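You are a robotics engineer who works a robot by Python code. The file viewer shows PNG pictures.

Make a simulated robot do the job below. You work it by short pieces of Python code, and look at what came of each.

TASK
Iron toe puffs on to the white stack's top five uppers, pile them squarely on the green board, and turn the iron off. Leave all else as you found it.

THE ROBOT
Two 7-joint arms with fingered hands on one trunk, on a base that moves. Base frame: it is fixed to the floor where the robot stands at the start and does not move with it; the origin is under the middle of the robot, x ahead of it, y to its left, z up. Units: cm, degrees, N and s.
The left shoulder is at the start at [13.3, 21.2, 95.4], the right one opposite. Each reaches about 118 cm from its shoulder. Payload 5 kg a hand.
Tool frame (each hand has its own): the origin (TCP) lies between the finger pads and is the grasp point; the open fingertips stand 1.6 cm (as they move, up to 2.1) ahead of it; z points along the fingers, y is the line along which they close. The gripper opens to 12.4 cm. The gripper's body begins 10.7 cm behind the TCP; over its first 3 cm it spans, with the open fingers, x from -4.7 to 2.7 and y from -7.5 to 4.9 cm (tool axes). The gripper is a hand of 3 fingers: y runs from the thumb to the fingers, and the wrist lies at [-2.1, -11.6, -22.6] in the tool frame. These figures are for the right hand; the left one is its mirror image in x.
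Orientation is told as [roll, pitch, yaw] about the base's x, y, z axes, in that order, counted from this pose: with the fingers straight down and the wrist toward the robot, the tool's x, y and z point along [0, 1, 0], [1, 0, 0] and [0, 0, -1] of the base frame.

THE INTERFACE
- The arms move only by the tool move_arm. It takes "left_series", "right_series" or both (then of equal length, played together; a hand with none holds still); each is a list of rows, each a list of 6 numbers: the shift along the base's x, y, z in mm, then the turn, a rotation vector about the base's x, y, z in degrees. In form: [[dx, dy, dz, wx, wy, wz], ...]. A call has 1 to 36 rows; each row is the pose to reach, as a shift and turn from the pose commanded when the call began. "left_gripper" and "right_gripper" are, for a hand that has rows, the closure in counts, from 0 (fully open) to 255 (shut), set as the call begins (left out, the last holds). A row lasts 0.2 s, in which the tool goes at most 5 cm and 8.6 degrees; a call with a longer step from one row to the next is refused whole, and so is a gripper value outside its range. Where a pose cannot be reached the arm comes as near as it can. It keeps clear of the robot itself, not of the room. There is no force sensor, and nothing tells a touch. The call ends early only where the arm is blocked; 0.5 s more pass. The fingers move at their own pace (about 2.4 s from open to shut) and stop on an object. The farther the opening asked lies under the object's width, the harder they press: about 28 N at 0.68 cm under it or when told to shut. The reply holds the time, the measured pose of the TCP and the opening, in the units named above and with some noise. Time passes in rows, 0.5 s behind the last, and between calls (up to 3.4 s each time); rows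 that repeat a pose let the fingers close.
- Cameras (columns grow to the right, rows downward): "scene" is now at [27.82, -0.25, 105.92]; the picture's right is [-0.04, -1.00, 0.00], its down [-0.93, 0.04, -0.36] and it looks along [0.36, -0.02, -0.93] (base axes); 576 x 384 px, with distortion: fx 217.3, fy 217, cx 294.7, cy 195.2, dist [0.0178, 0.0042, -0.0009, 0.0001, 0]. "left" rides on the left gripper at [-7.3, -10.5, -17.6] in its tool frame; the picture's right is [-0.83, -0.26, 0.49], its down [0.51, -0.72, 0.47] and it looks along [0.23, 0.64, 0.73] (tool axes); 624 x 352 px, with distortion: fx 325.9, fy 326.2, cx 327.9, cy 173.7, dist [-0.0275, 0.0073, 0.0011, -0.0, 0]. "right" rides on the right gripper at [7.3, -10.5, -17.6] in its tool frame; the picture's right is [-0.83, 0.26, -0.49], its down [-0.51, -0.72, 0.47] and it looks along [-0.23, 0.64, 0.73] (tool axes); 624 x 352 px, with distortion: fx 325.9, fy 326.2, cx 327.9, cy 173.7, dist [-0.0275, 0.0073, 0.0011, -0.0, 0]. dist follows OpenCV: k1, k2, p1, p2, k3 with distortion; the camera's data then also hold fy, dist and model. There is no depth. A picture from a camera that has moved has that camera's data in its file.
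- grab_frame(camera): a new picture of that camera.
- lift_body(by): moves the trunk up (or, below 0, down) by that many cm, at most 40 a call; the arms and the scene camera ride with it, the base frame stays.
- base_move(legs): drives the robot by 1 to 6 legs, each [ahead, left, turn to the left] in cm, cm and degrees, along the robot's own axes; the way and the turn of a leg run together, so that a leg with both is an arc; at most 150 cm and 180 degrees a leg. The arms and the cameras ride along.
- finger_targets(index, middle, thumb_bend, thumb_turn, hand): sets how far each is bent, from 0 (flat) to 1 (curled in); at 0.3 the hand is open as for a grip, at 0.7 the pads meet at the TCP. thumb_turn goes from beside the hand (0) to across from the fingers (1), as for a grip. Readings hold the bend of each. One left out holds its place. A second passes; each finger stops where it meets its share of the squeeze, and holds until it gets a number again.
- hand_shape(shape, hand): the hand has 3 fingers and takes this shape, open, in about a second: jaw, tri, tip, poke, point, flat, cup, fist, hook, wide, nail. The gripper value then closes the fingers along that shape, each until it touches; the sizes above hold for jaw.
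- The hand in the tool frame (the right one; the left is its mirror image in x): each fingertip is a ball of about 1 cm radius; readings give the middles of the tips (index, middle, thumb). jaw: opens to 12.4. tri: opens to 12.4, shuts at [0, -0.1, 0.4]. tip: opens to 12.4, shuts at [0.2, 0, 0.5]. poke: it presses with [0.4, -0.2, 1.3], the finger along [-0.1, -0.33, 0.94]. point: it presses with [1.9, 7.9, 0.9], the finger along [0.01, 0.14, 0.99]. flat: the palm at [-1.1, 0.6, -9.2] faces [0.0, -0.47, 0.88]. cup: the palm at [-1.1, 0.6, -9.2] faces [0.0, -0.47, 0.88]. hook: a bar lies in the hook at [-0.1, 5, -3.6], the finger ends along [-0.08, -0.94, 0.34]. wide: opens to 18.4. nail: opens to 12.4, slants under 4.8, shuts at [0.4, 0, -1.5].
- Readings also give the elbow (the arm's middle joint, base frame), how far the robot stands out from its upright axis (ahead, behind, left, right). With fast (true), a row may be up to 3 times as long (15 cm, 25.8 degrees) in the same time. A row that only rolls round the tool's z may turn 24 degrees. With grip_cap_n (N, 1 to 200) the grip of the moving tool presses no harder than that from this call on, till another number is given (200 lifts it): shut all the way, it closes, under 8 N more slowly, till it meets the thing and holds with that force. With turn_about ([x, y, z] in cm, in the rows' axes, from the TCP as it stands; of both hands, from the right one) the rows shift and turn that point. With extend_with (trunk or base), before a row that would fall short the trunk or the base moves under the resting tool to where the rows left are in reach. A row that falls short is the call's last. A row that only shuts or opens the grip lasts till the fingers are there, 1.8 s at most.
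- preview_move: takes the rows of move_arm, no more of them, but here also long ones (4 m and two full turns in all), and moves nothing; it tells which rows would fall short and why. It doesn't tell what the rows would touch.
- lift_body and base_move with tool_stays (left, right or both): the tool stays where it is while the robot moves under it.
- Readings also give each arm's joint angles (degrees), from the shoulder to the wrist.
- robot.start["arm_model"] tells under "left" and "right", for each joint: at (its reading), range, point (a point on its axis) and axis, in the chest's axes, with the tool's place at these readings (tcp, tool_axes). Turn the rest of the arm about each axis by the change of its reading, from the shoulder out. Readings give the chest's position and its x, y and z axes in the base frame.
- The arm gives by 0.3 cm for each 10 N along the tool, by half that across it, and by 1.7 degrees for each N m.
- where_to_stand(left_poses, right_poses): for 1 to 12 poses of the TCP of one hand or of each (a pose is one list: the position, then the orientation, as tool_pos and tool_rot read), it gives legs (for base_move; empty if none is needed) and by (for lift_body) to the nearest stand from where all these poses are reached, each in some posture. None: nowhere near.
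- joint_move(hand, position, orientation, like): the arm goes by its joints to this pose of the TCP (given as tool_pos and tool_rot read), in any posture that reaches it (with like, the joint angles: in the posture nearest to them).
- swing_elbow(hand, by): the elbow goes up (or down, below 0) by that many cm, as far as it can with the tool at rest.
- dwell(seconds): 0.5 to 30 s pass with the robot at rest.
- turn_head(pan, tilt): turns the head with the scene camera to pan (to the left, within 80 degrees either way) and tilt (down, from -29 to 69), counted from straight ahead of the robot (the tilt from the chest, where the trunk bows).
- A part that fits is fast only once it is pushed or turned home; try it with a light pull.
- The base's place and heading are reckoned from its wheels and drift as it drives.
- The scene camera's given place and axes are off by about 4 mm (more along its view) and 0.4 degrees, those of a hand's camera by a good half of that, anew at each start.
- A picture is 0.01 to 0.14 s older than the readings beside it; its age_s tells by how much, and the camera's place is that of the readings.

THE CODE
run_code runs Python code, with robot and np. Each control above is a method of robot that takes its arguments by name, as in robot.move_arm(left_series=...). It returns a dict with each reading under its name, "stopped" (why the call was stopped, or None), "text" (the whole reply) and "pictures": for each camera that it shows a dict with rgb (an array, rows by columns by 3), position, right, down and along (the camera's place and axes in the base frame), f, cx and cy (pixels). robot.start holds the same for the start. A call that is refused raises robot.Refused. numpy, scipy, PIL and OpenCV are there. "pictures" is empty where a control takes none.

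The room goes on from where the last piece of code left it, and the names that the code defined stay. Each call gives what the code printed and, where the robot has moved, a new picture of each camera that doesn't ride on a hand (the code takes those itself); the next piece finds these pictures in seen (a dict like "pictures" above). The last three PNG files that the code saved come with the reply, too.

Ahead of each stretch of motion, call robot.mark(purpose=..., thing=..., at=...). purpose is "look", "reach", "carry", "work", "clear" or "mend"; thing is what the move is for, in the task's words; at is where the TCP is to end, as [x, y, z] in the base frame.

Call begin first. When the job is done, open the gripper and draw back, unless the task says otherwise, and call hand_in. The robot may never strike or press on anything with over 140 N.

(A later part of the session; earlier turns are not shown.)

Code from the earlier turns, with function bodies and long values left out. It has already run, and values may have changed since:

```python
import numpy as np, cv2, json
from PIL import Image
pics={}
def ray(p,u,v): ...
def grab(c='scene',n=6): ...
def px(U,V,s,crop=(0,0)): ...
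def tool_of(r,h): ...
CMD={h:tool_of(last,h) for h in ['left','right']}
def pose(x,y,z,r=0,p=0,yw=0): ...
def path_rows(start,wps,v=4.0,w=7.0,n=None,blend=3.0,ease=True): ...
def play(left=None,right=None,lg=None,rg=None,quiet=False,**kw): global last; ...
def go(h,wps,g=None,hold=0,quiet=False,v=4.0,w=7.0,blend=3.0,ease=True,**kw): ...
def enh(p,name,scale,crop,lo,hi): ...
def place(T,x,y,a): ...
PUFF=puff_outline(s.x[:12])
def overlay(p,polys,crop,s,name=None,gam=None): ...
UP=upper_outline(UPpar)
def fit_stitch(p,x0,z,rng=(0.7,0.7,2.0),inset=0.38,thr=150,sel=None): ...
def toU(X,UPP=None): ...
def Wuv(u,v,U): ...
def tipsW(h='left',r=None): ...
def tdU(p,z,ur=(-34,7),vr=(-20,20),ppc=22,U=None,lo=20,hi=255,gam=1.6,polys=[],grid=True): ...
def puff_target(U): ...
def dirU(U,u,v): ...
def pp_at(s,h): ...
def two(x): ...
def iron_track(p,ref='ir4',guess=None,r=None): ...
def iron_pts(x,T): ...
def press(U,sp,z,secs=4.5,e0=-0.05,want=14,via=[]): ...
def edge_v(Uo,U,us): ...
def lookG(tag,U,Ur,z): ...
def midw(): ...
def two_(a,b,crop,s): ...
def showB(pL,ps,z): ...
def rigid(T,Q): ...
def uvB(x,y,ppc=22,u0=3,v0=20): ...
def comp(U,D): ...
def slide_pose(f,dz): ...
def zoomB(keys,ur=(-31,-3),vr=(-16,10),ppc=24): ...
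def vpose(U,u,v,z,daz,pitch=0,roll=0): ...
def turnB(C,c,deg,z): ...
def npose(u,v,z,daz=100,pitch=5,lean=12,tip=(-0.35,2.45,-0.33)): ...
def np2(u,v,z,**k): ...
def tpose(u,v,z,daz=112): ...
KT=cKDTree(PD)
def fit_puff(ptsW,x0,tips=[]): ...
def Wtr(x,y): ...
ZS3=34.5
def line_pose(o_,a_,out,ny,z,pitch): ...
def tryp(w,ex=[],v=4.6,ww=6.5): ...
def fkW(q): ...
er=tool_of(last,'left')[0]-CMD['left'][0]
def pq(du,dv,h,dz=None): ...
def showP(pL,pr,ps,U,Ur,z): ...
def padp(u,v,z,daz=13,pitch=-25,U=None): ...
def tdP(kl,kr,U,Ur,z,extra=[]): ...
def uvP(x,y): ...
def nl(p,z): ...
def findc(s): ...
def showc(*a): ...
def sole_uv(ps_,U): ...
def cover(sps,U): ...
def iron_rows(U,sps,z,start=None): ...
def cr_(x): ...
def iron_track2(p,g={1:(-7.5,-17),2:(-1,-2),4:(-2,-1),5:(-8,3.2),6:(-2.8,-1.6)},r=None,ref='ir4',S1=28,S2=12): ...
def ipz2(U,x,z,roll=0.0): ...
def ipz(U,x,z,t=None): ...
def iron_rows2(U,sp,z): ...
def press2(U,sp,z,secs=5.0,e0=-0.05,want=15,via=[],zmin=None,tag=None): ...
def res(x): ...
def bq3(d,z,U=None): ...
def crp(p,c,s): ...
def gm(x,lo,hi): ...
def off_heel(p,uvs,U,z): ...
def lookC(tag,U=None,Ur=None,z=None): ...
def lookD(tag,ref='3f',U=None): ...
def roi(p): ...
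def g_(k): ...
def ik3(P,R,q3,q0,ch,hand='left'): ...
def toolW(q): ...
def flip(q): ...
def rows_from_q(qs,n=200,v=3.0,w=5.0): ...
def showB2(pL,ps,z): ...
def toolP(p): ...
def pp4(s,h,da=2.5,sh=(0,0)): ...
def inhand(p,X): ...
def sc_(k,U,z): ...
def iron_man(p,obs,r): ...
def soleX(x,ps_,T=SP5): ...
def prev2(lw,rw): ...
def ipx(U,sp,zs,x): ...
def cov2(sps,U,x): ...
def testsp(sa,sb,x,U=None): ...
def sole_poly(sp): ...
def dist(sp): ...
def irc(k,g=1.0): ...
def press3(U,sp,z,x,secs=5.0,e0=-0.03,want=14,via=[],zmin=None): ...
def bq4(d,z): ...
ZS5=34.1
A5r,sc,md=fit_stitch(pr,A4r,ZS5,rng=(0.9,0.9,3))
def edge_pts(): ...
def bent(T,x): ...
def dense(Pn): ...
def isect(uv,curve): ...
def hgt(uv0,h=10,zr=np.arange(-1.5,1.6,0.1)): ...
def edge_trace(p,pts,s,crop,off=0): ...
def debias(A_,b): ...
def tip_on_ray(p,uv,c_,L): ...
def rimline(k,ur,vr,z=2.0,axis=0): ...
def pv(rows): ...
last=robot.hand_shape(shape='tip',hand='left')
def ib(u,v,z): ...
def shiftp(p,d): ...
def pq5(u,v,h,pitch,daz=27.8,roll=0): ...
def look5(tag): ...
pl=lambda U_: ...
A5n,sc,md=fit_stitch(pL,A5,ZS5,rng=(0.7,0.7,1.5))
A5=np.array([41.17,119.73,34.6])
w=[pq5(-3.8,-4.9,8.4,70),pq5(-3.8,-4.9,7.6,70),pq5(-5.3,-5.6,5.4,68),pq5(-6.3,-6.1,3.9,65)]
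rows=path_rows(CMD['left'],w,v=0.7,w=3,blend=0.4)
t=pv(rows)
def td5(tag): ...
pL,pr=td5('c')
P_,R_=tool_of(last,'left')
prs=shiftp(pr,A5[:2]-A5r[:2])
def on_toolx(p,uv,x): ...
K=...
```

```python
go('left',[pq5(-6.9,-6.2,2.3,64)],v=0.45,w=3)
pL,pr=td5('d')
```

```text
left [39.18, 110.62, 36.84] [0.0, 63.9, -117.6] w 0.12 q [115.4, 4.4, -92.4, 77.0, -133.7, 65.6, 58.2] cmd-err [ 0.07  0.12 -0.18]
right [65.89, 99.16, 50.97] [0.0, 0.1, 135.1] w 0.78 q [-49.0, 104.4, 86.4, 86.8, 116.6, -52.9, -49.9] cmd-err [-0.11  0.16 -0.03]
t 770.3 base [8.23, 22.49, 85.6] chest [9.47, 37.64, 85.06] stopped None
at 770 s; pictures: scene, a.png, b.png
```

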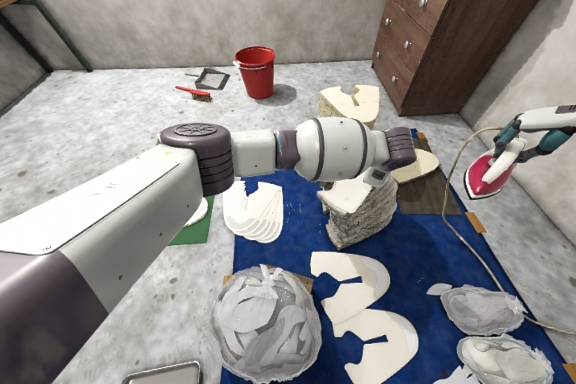

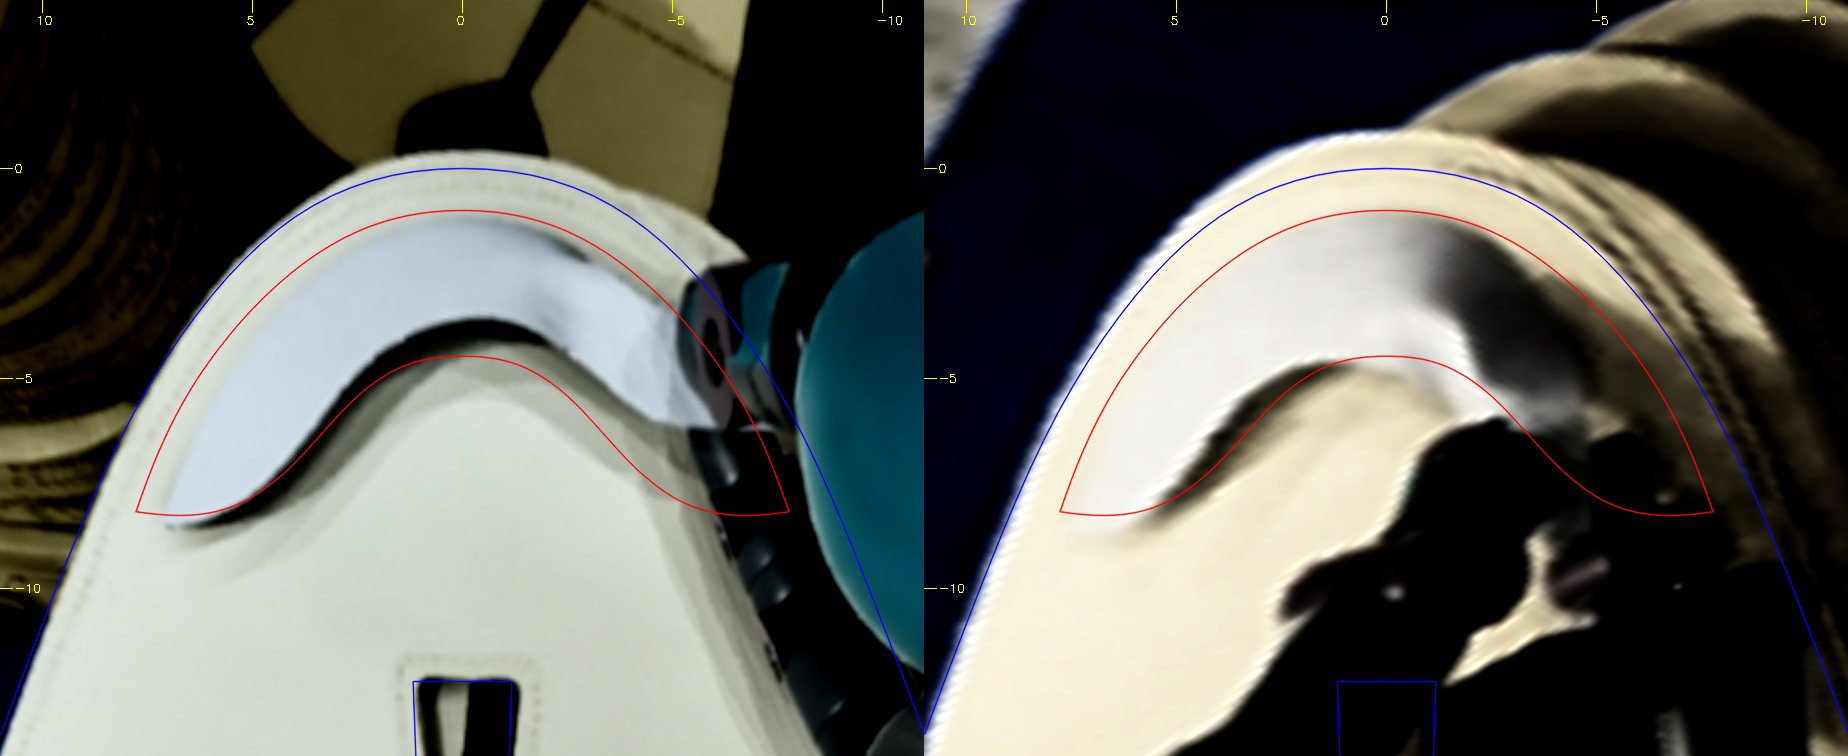

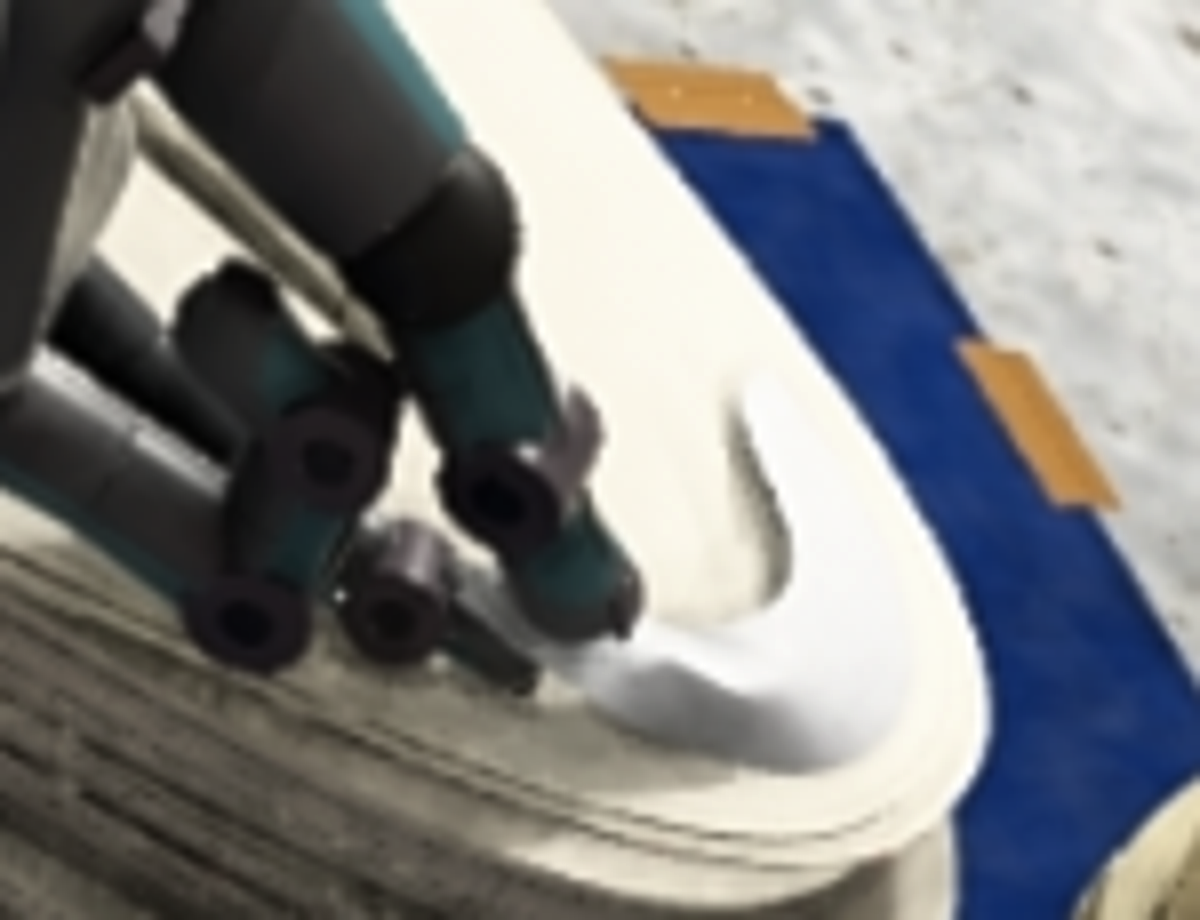

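```python
go('left',[pq5(-6.45,-5.6,2.25,64,daz=25.5)],v=0.3,w=2)
pL,pr=td5('e')
```

```text
left [39.0, 111.37, 36.82] [-0.2, 63.8, -119.9] w 0.12 q [115.6, 4.6, -92.3, 76.1, -132.5, 64.2, 55.0] cmd-err [-0.13  0.12 -0.15]
right [65.89, 99.16, 50.98] [0.0, 0.1, 135.1] w 0.78 q [-49.0, 104.4, 86.4, 86.8, 116.6, -52.9, -49.9] cmd-err [-0.11  0.16 -0.02]
t 771.5 base [8.23, 22.49, 85.6] chest [9.47, 37.63, 85.06] stopped None
at 772 s; pictures: scene, a.png, b.png
```

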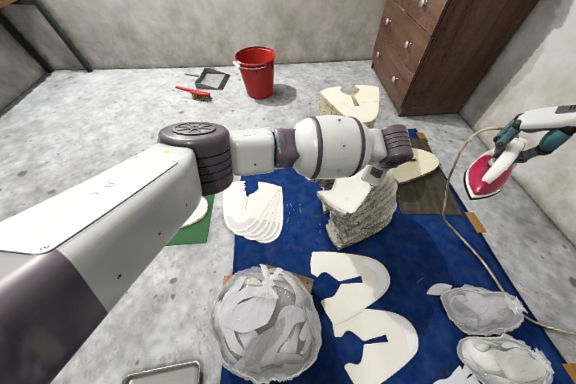

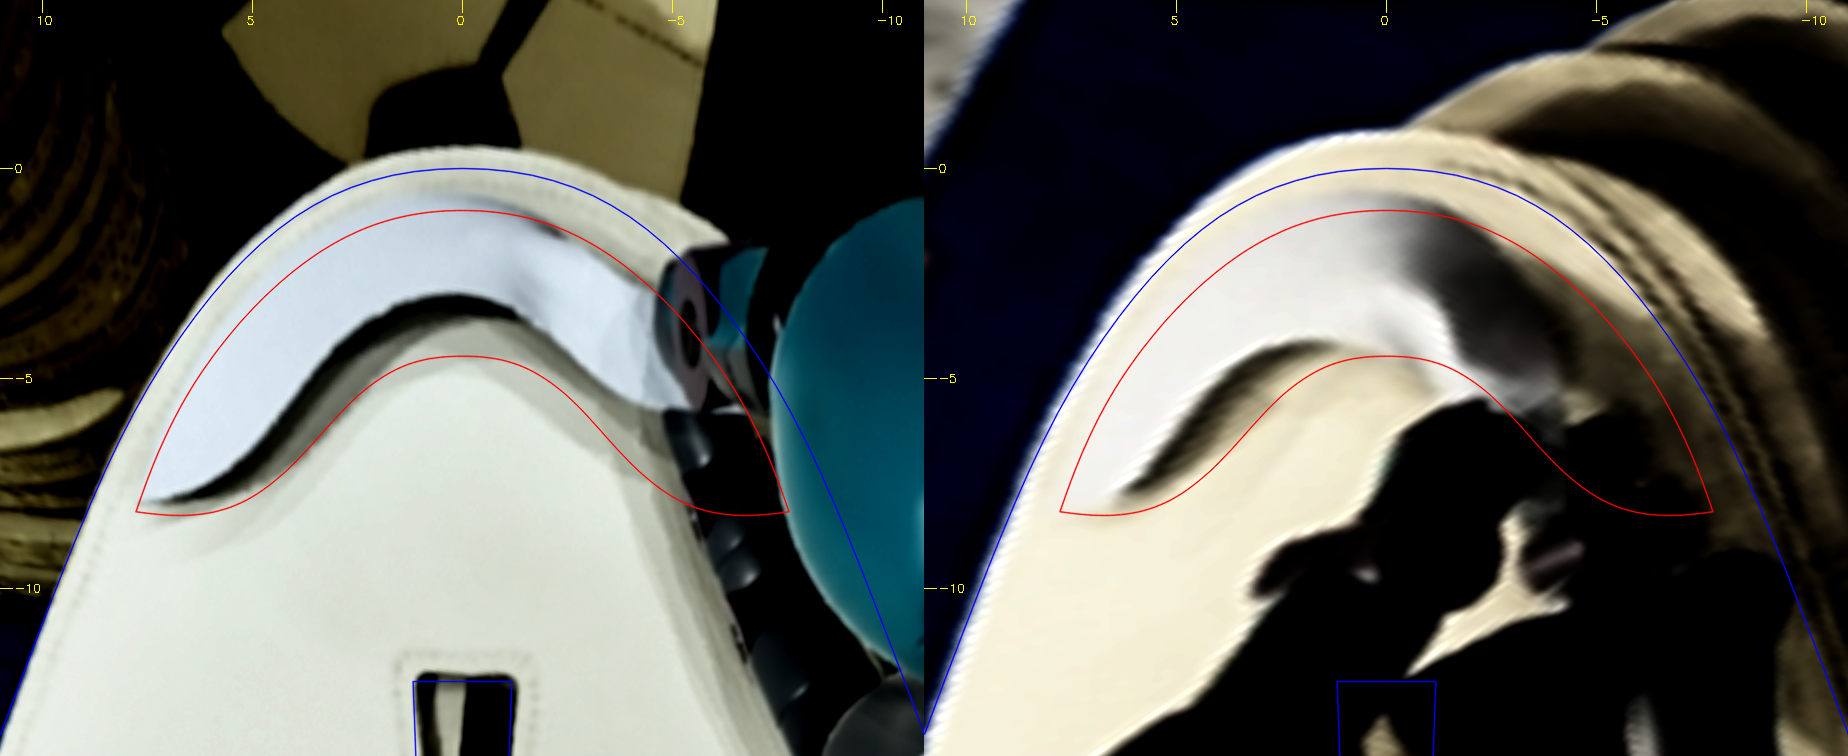

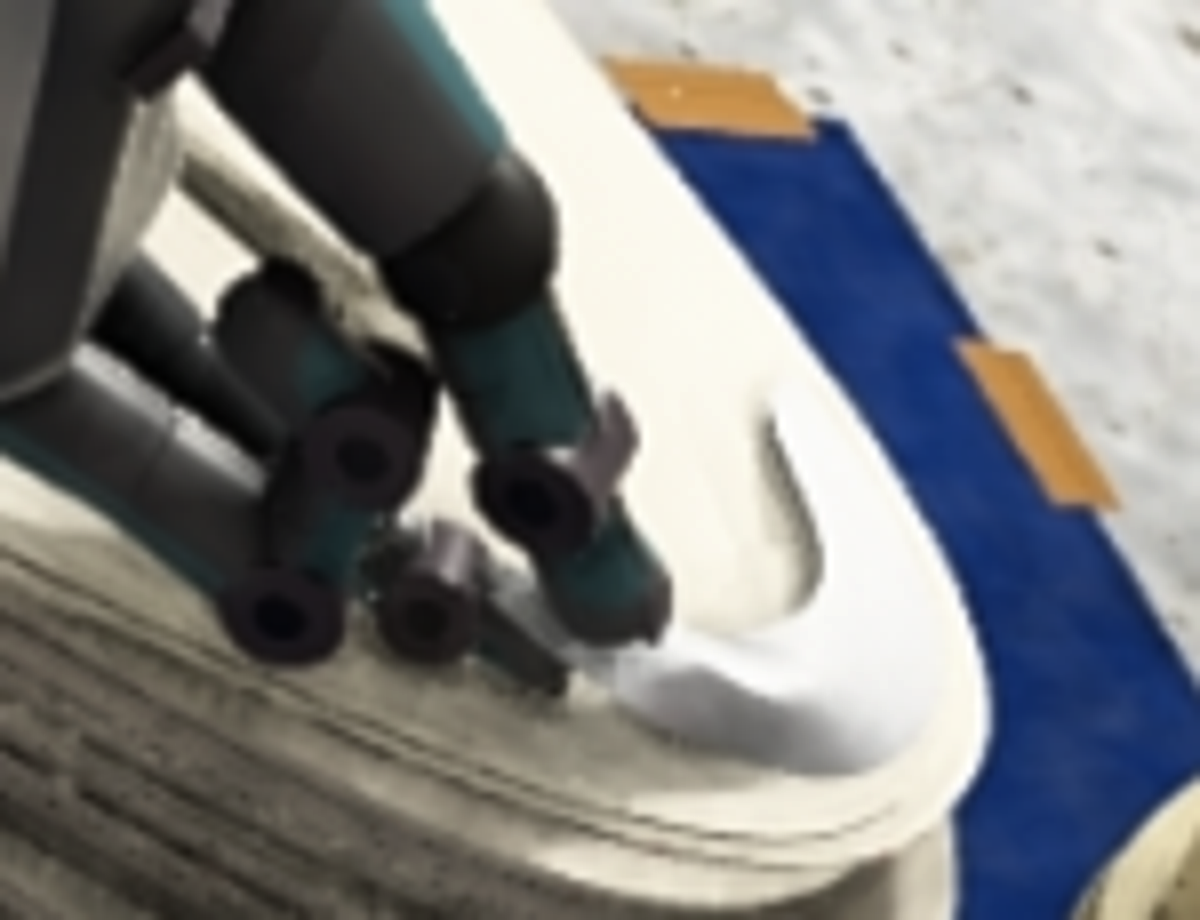

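```python
F5=pq5(-6.85,-5.95,2.2,64,daz=25.5)
go('left',[F5],v=0.3,quiet=True)
robot.mark(purpose='clear',thing='toe puff 5',at=[float(v) for v in np.round(pq5(-11,-8.5,5,60,daz=25.5)[0],1)])
go('left',[F5],g=226,hold=2); print(last['left_fingertips'],np.round([toU(t,A5) for t in tipsW()],2))
pL,pr=td5('f')
```

```text
left [39.02, 110.78, 37.0] [0.2, 63.6, -119.6] w 1.47 q [116.3, 4.9, -93.2, 77.2, -131.9, 64.3, 56.1] cmd-err [0.02 0.05 0.08]
right [65.9, 99.13, 51.01] [0.0, 0.1, 135.1] w 0.78 q [-48.9, 104.3, 86.4, 86.8, 116.6, -53.0, -49.8] cmd-err [-0.1   0.13  0.01]
t 774.4 base [8.23, 22.49, 85.6] chest [9.46, 37.55, 84.84] stopped None
[[-0.15, 1.87, 0.7], [1.33, -0.49, -5.56], [0.01, -1.79, 0.36]] [[ -7.1   -6.1   35.01]
 [-10.57  -9.4   39.91]
 [ -5.84  -5.67  38.44]]
at 774 s; pictures: scene, a.png, b.png
```

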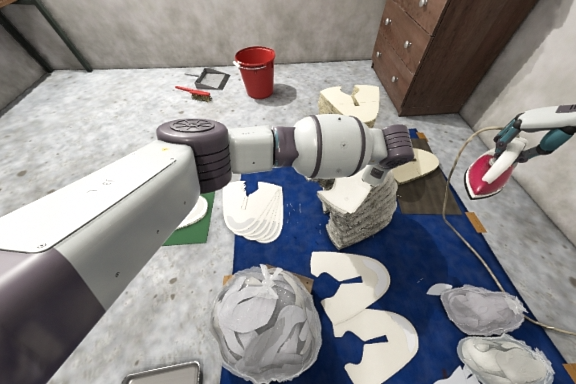

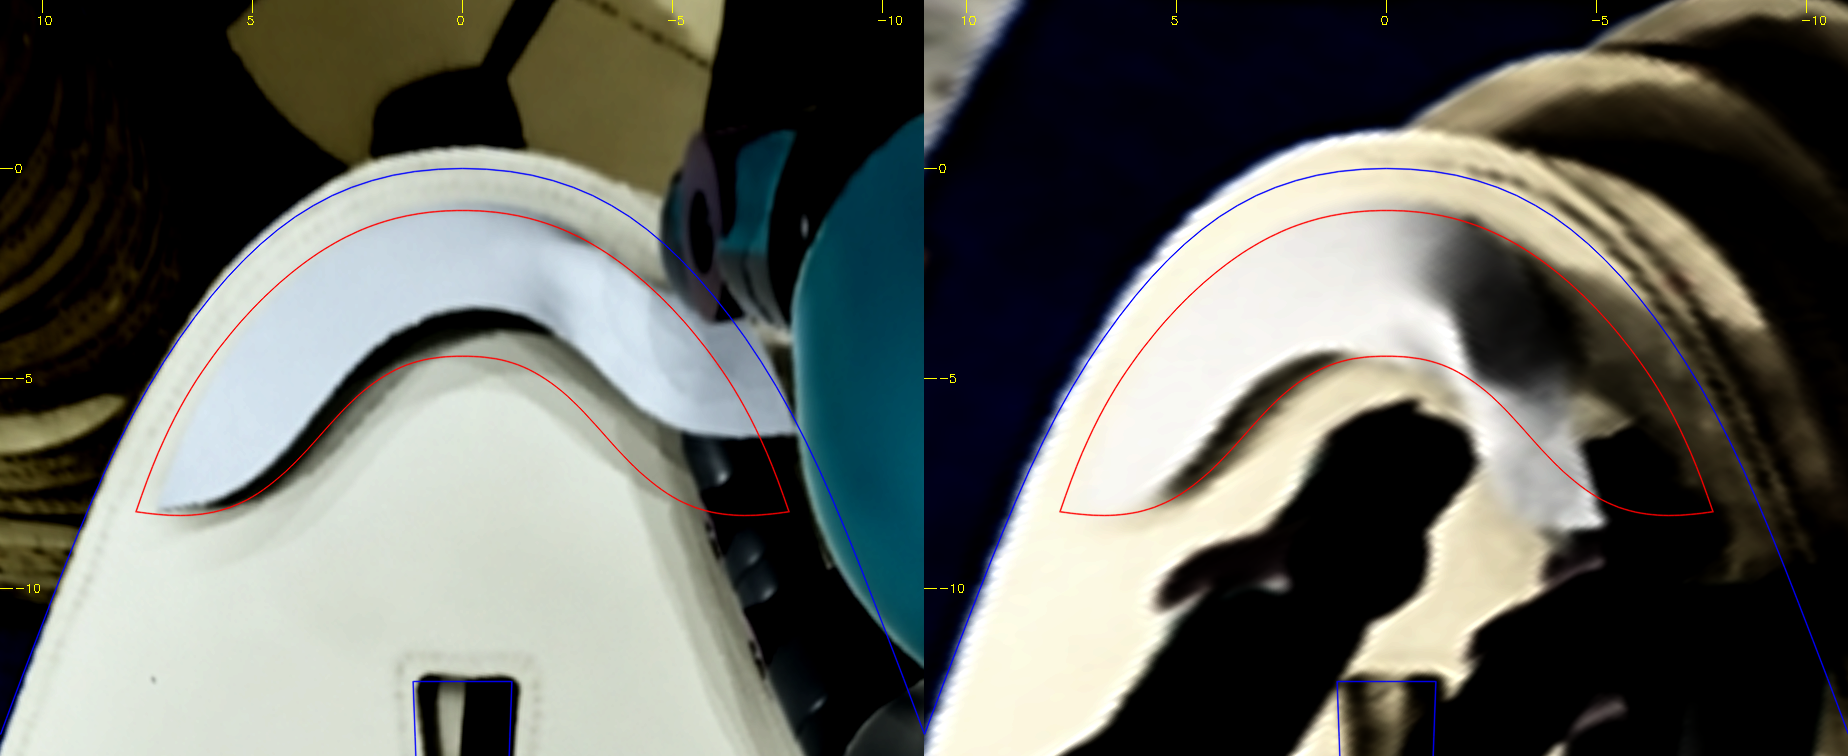

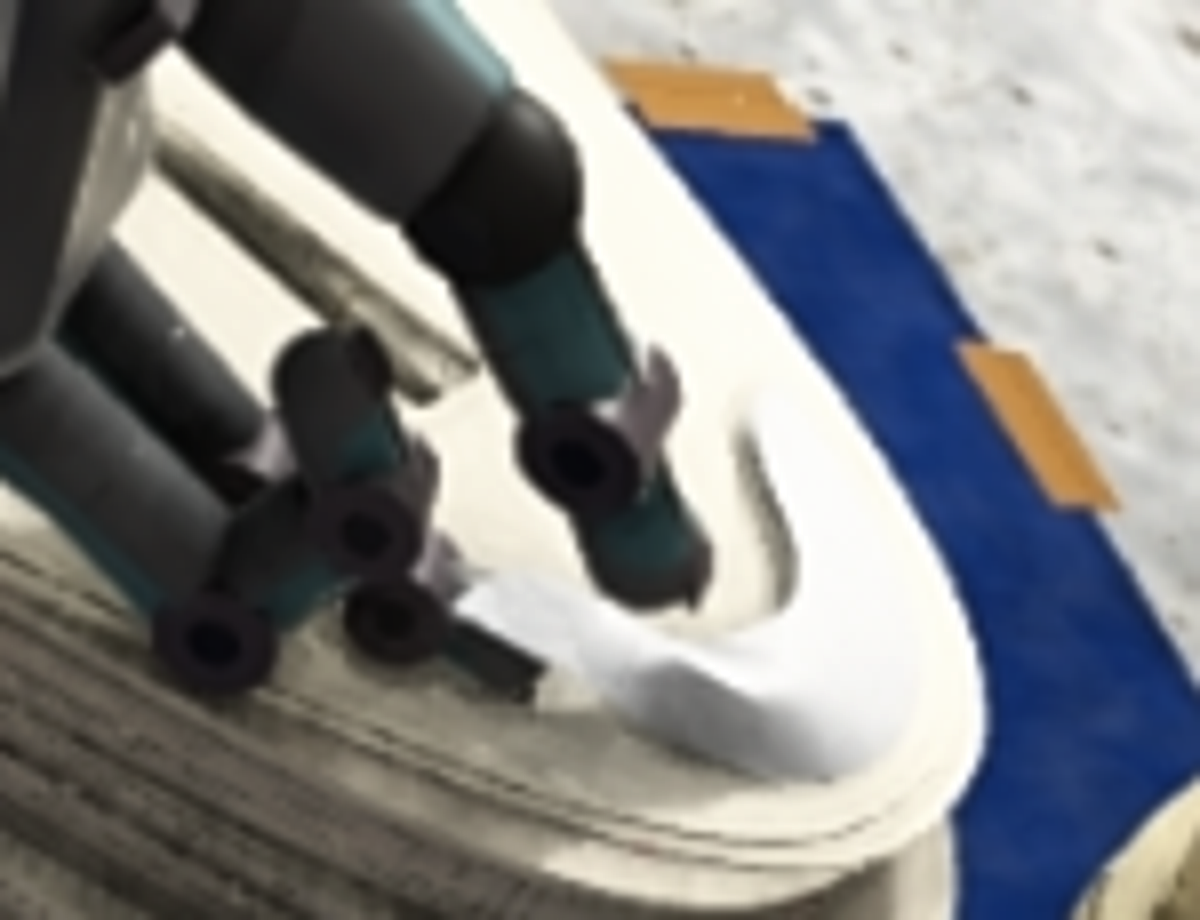

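```python
w1=[pq5(-6.85,-5.9,2.75,64,daz=25.5)]; w2=[pq5(-9.8,-4.5,2.8,64,daz=25.5),pq5(-12,-5,6.5,58,daz=32)]
rows=path_rows(CMD['left'],w1,v=0.3); rows+=path_rows(rows[-1],w2,v=0.9,w=4,blend=0.8)
assert pv(rows).startswith('every')
play(left=rows)
pL,pr=td5('g')
```

```text
left [34.27, 108.73, 41.12] [-0.3, 57.9, -113.9] w 1.41 q [118.6, 8.8, -90.2, 84.9, -126.9, 74.7, 61.1] cmd-err [ 0.    0.07 -0.12]
right [65.89, 99.16, 50.98] [0.0, 0.1, 135.1] w 0.82 q [-48.9, 104.3, 86.4, 86.8, 116.6, -53.0, -49.8] cmd-err [-0.11  0.16 -0.02]
t 777.7 base [8.23, 22.49, 85.6] chest [9.47, 37.58, 84.83] stopped None
at 778 s; pictures: scene, a.png, b.png
```

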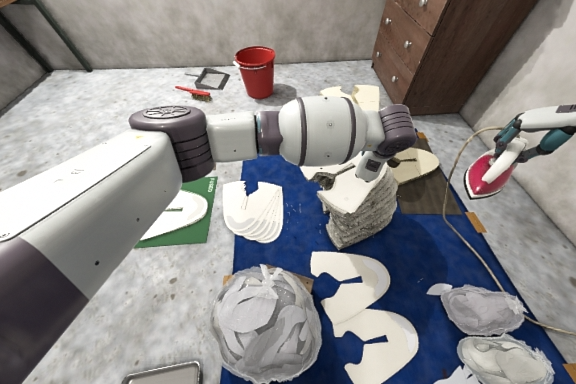

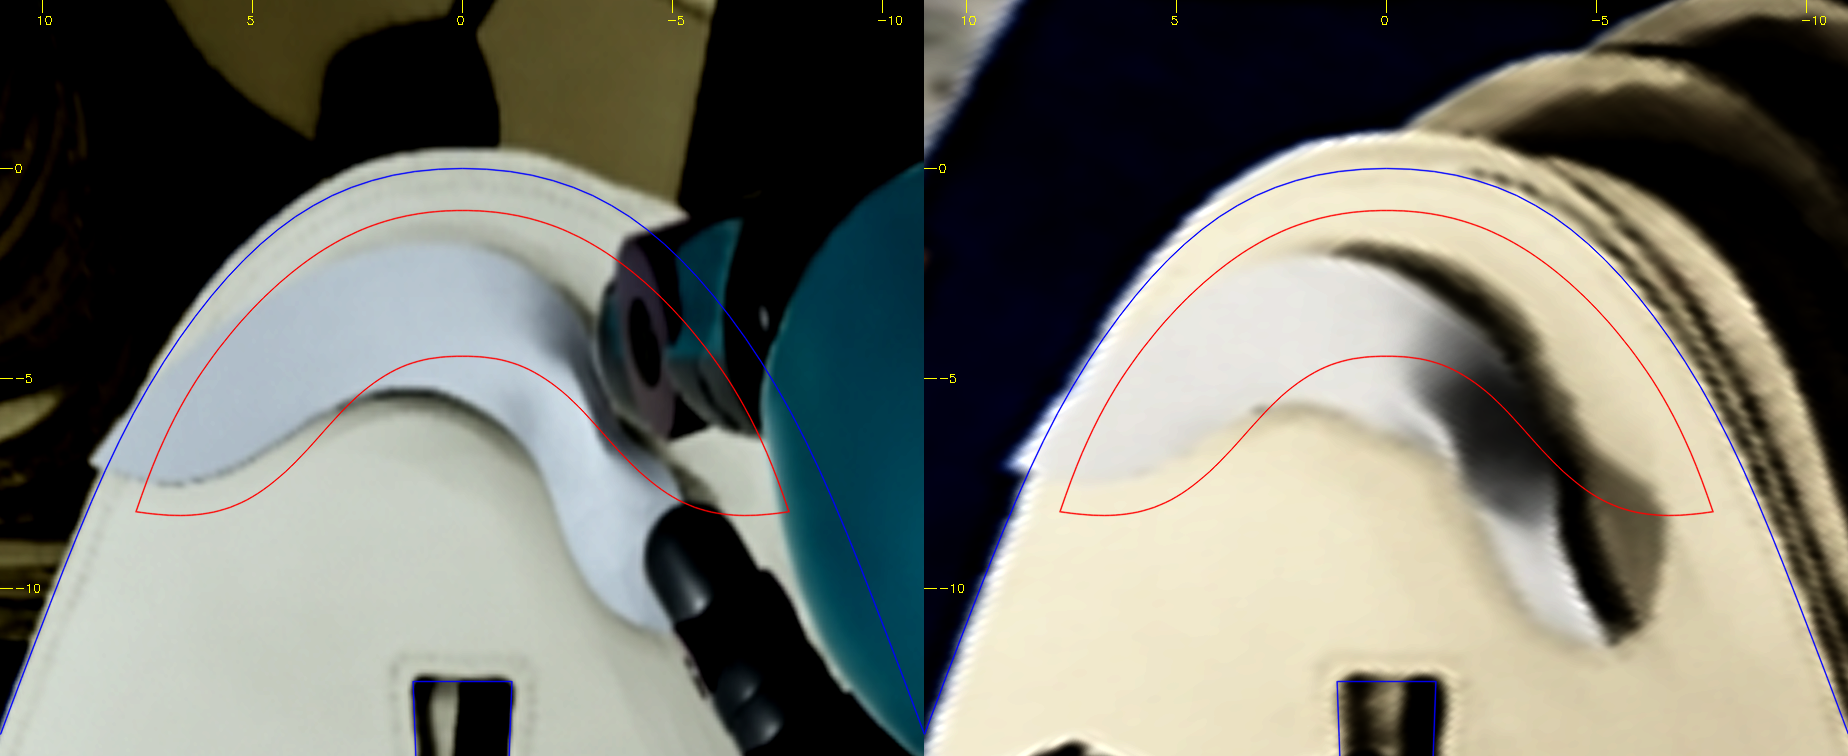

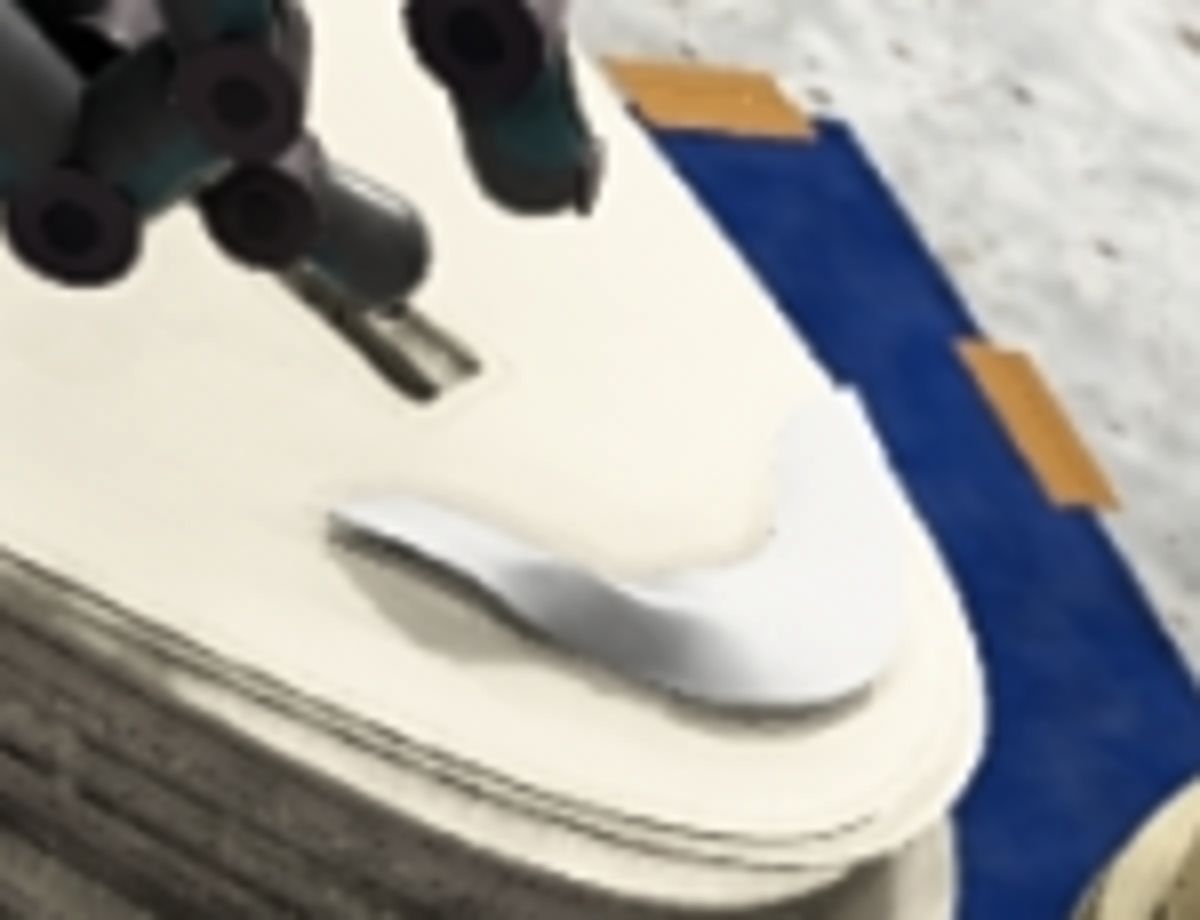

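```python
plx=lambda U_:[(place(UP,*U_),(0,0,255)),(place(PUFF,*puff_target(U_)),(255,0,0))]
U3r=np.array([40.2,120.45,37.9])
Image.fromarray(np.vstack([np.hstack([tdU(pics[k],ZS3+0.1,ur=(-13,3),vr=(-10,10),ppc=30,U=U3r,polys=plx(U3r),lo=90,hi=255,gam=2.2) for k in kk]) for kk in (('rp34','rp35','rp36'),('rp37','rp39','rp40'))])).save('a.png')
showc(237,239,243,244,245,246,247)
```

```text
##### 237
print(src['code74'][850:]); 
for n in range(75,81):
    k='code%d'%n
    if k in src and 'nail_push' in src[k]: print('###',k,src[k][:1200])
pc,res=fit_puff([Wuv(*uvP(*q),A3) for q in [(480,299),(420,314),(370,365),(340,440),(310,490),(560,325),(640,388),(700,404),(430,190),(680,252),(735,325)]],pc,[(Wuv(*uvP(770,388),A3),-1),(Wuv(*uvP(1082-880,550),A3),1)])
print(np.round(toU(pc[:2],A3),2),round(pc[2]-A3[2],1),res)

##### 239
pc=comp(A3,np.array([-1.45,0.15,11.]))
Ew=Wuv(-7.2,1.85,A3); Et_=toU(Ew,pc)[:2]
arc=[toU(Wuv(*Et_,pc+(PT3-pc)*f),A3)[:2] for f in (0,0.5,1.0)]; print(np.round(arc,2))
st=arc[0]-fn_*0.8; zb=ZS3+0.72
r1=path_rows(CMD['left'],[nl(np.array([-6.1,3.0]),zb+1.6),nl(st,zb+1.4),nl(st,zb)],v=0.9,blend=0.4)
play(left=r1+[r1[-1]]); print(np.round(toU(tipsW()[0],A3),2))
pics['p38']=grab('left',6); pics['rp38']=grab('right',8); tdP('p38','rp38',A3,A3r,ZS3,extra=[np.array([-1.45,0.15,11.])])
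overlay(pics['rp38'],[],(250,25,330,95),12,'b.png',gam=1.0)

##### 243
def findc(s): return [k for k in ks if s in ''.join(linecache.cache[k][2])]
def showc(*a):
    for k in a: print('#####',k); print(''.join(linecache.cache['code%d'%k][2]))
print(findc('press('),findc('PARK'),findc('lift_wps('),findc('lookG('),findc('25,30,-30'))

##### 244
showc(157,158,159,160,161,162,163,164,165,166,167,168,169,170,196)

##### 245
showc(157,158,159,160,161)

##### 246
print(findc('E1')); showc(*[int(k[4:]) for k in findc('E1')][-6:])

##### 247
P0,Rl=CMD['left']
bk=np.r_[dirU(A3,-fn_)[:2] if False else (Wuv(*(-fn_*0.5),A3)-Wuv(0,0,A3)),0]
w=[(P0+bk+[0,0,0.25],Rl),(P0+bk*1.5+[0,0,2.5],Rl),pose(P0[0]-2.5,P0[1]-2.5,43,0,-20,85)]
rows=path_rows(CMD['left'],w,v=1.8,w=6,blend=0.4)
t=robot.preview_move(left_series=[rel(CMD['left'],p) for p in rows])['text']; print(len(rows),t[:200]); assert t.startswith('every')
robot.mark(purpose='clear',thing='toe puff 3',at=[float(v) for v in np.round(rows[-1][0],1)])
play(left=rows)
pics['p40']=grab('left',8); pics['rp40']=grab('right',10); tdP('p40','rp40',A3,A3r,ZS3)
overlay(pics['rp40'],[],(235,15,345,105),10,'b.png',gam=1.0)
at 778 s; pictures: a.png
```

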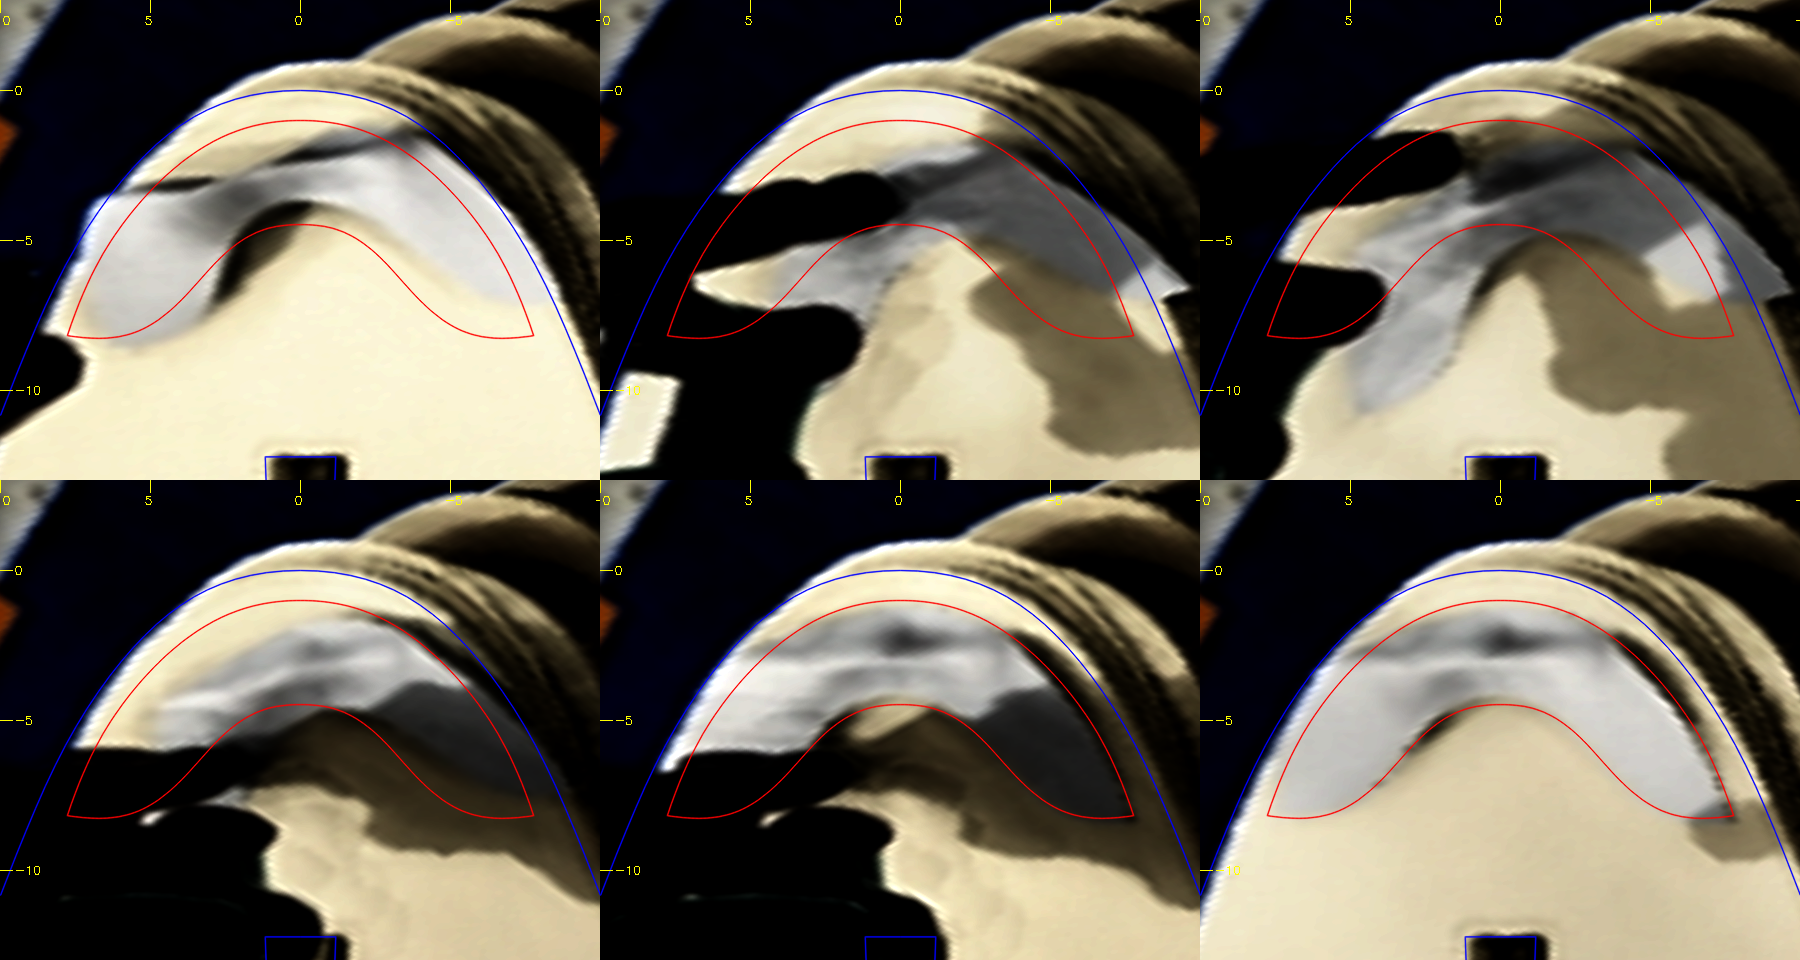

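```python
def uv5(x,y): return (4-y/42,11-x/42)
pc,res=fit_puff([Wuv(*uv5(*q),A5) for q in [(300,270),(400,242),(460,241),(520,264),(130,480),(180,486),(240,470),(300,433),(350,402),(410,388),(470,398)]],puff_target(A5)+[0,0,-15],[(Wuv(*uv5(90,460),A5),1)])
print(np.round(toU(pc[:2],A5),2),round(pc[2]-A5[2],1),res,'er',er)
PT5=puff_target(A5)+np.r_[dirU(A5,0.1,0)[:2],0]
Ew=Wuv(-10.35,-3.55,A5); Et_=toU(Ew,pc)[:2]; print('template point',Et_,KT.query(Et_)[0])
arc=[toU(Wuv(*Et_,pc+(PT5-pc)*f),A5)[:2] for f in (0,0.35,0.7,1.0)]; print(np.round(arc,2))
er=np.array([0,0.08,-0.2]); dzn=-36; fn_=np.array([np.cos(np.radians(dzn)),np.sin(np.radians(dzn))]); zb=ZS5+0.75
def nl5(p,z,dz=None): return padp(*(np.array(p)-fn_*0.5),z,daz=dzn if dz is None else dz,U=A5)
st=arc[0]-fn_*0.8; print(st)
w=[pose(35,110,44,0,25,-70),nl5(st,zb+5.5,-46),nl5(st,zb+2.2)]
r1=path_rows(CMD['left'],w,v=2,w=7.8,blend=1.0); print(len(r1),pv(r1+[nl5(st,zb),nl5(arc[-1],zb)]))
pl=lambda U_:[(place(UP,*U_),(0,0,255)),(place(PUFF,*puff_target(U_)),(255,0,0)),(place(PUFF,*pc),(0,170,0)),(np.array([Wuv(*a_,A5) for a_ in [st]+arc]),(255,255,0))]
Image.fromarray(tdU(pL,ZS5+0.1,ur=(-14,4),vr=(-11,11),ppc=42,U=A5,polys=pl(A5),lo=100,hi=240,gam=1.2)).save('a.png')
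```

```text
[-1.97 -0.49] -13.8 [0.03 0.03 0.12 0.03 0.04 0.04 0.07 0.08 0.06 0.03 0.02 0.1  0.12] er [ 0.04  0.19 -0.16]
template point [-7.41 -4.97] 0.5341932081673654
[[-10.35  -3.55]
 [ -9.69  -4.07]
 [ -8.97  -4.57]
 [ -8.31  -4.97]]
[-11.    -3.08]
20 every row is in reach
at 778 s; pictures: scene, a.png
```

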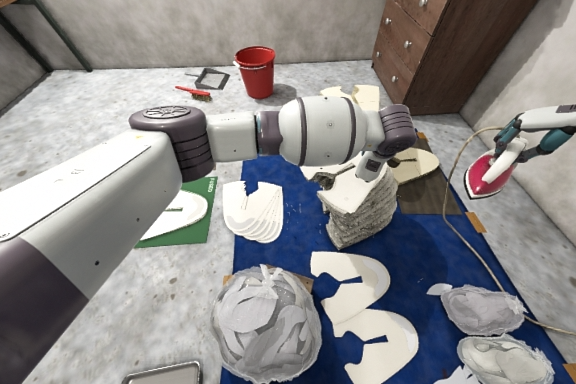

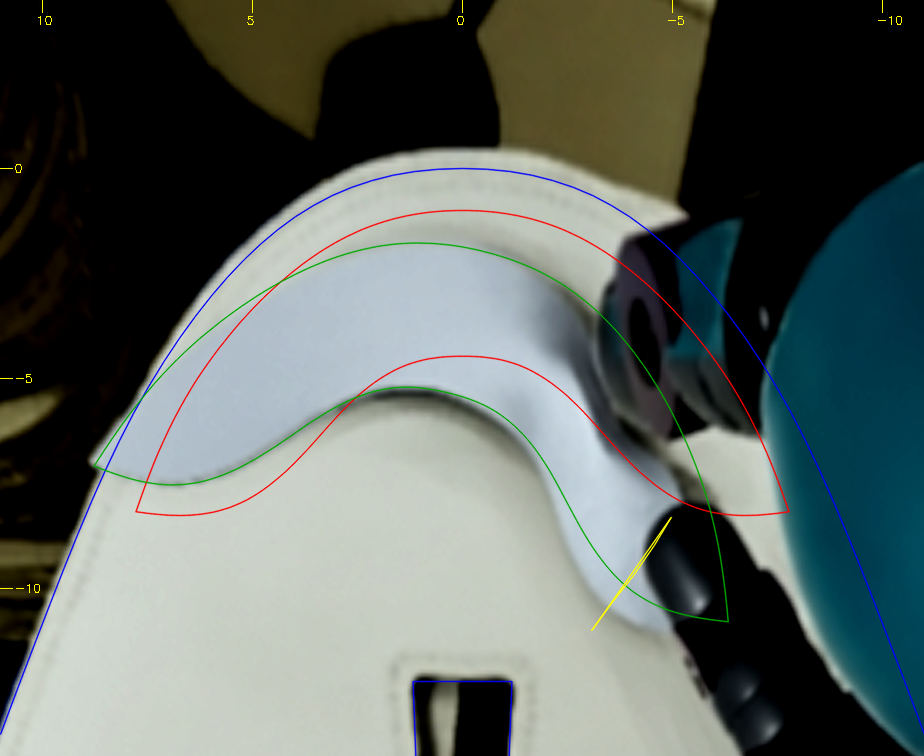

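```python
robot.mark(purpose='mend',thing='toe puff 5 (push it square on the toe)',at=[float(v) for v in np.round(nl5(arc[-1],zb)[0],1)])
last=robot.hand_shape(shape='poke',hand='left')
r2=path_rows(r1[-1],[nl5(st,zb)],v=0.55)
play(left=r1+r2+[r2[-1]]); print(last['left_fingertips'],np.round(toU(tipsW()[0],A5),2))
pL,pr=td5('h')
```

```text
left [33.21, 111.51, 35.11] [-0.2, -25.1, -1.4] w 0.0 q [103.5, 12.3, -66.9, 57.2, -66.9, 49.2, 106.6] cmd-err [-0.02  0.13 -0.2 ]
right [65.89, 99.16, 50.99] [0.0, 0.1, 135.1] w 0.87 q [-48.9, 104.3, 86.4, 86.8, 116.6, -53.0, -49.8] cmd-err [-0.11  0.16 -0.01]
t 785.1 base [8.23, 22.49, 85.6] chest [9.47, 37.53, 84.86] stopped None
[[-0.49, 0.08, 0.39], [1.34, -0.44, -5.66], [-0.94, -0.51, -4.95]] [-11.32  -2.78  34.79]
at 785 s; pictures: scene, a.png, b.png
```

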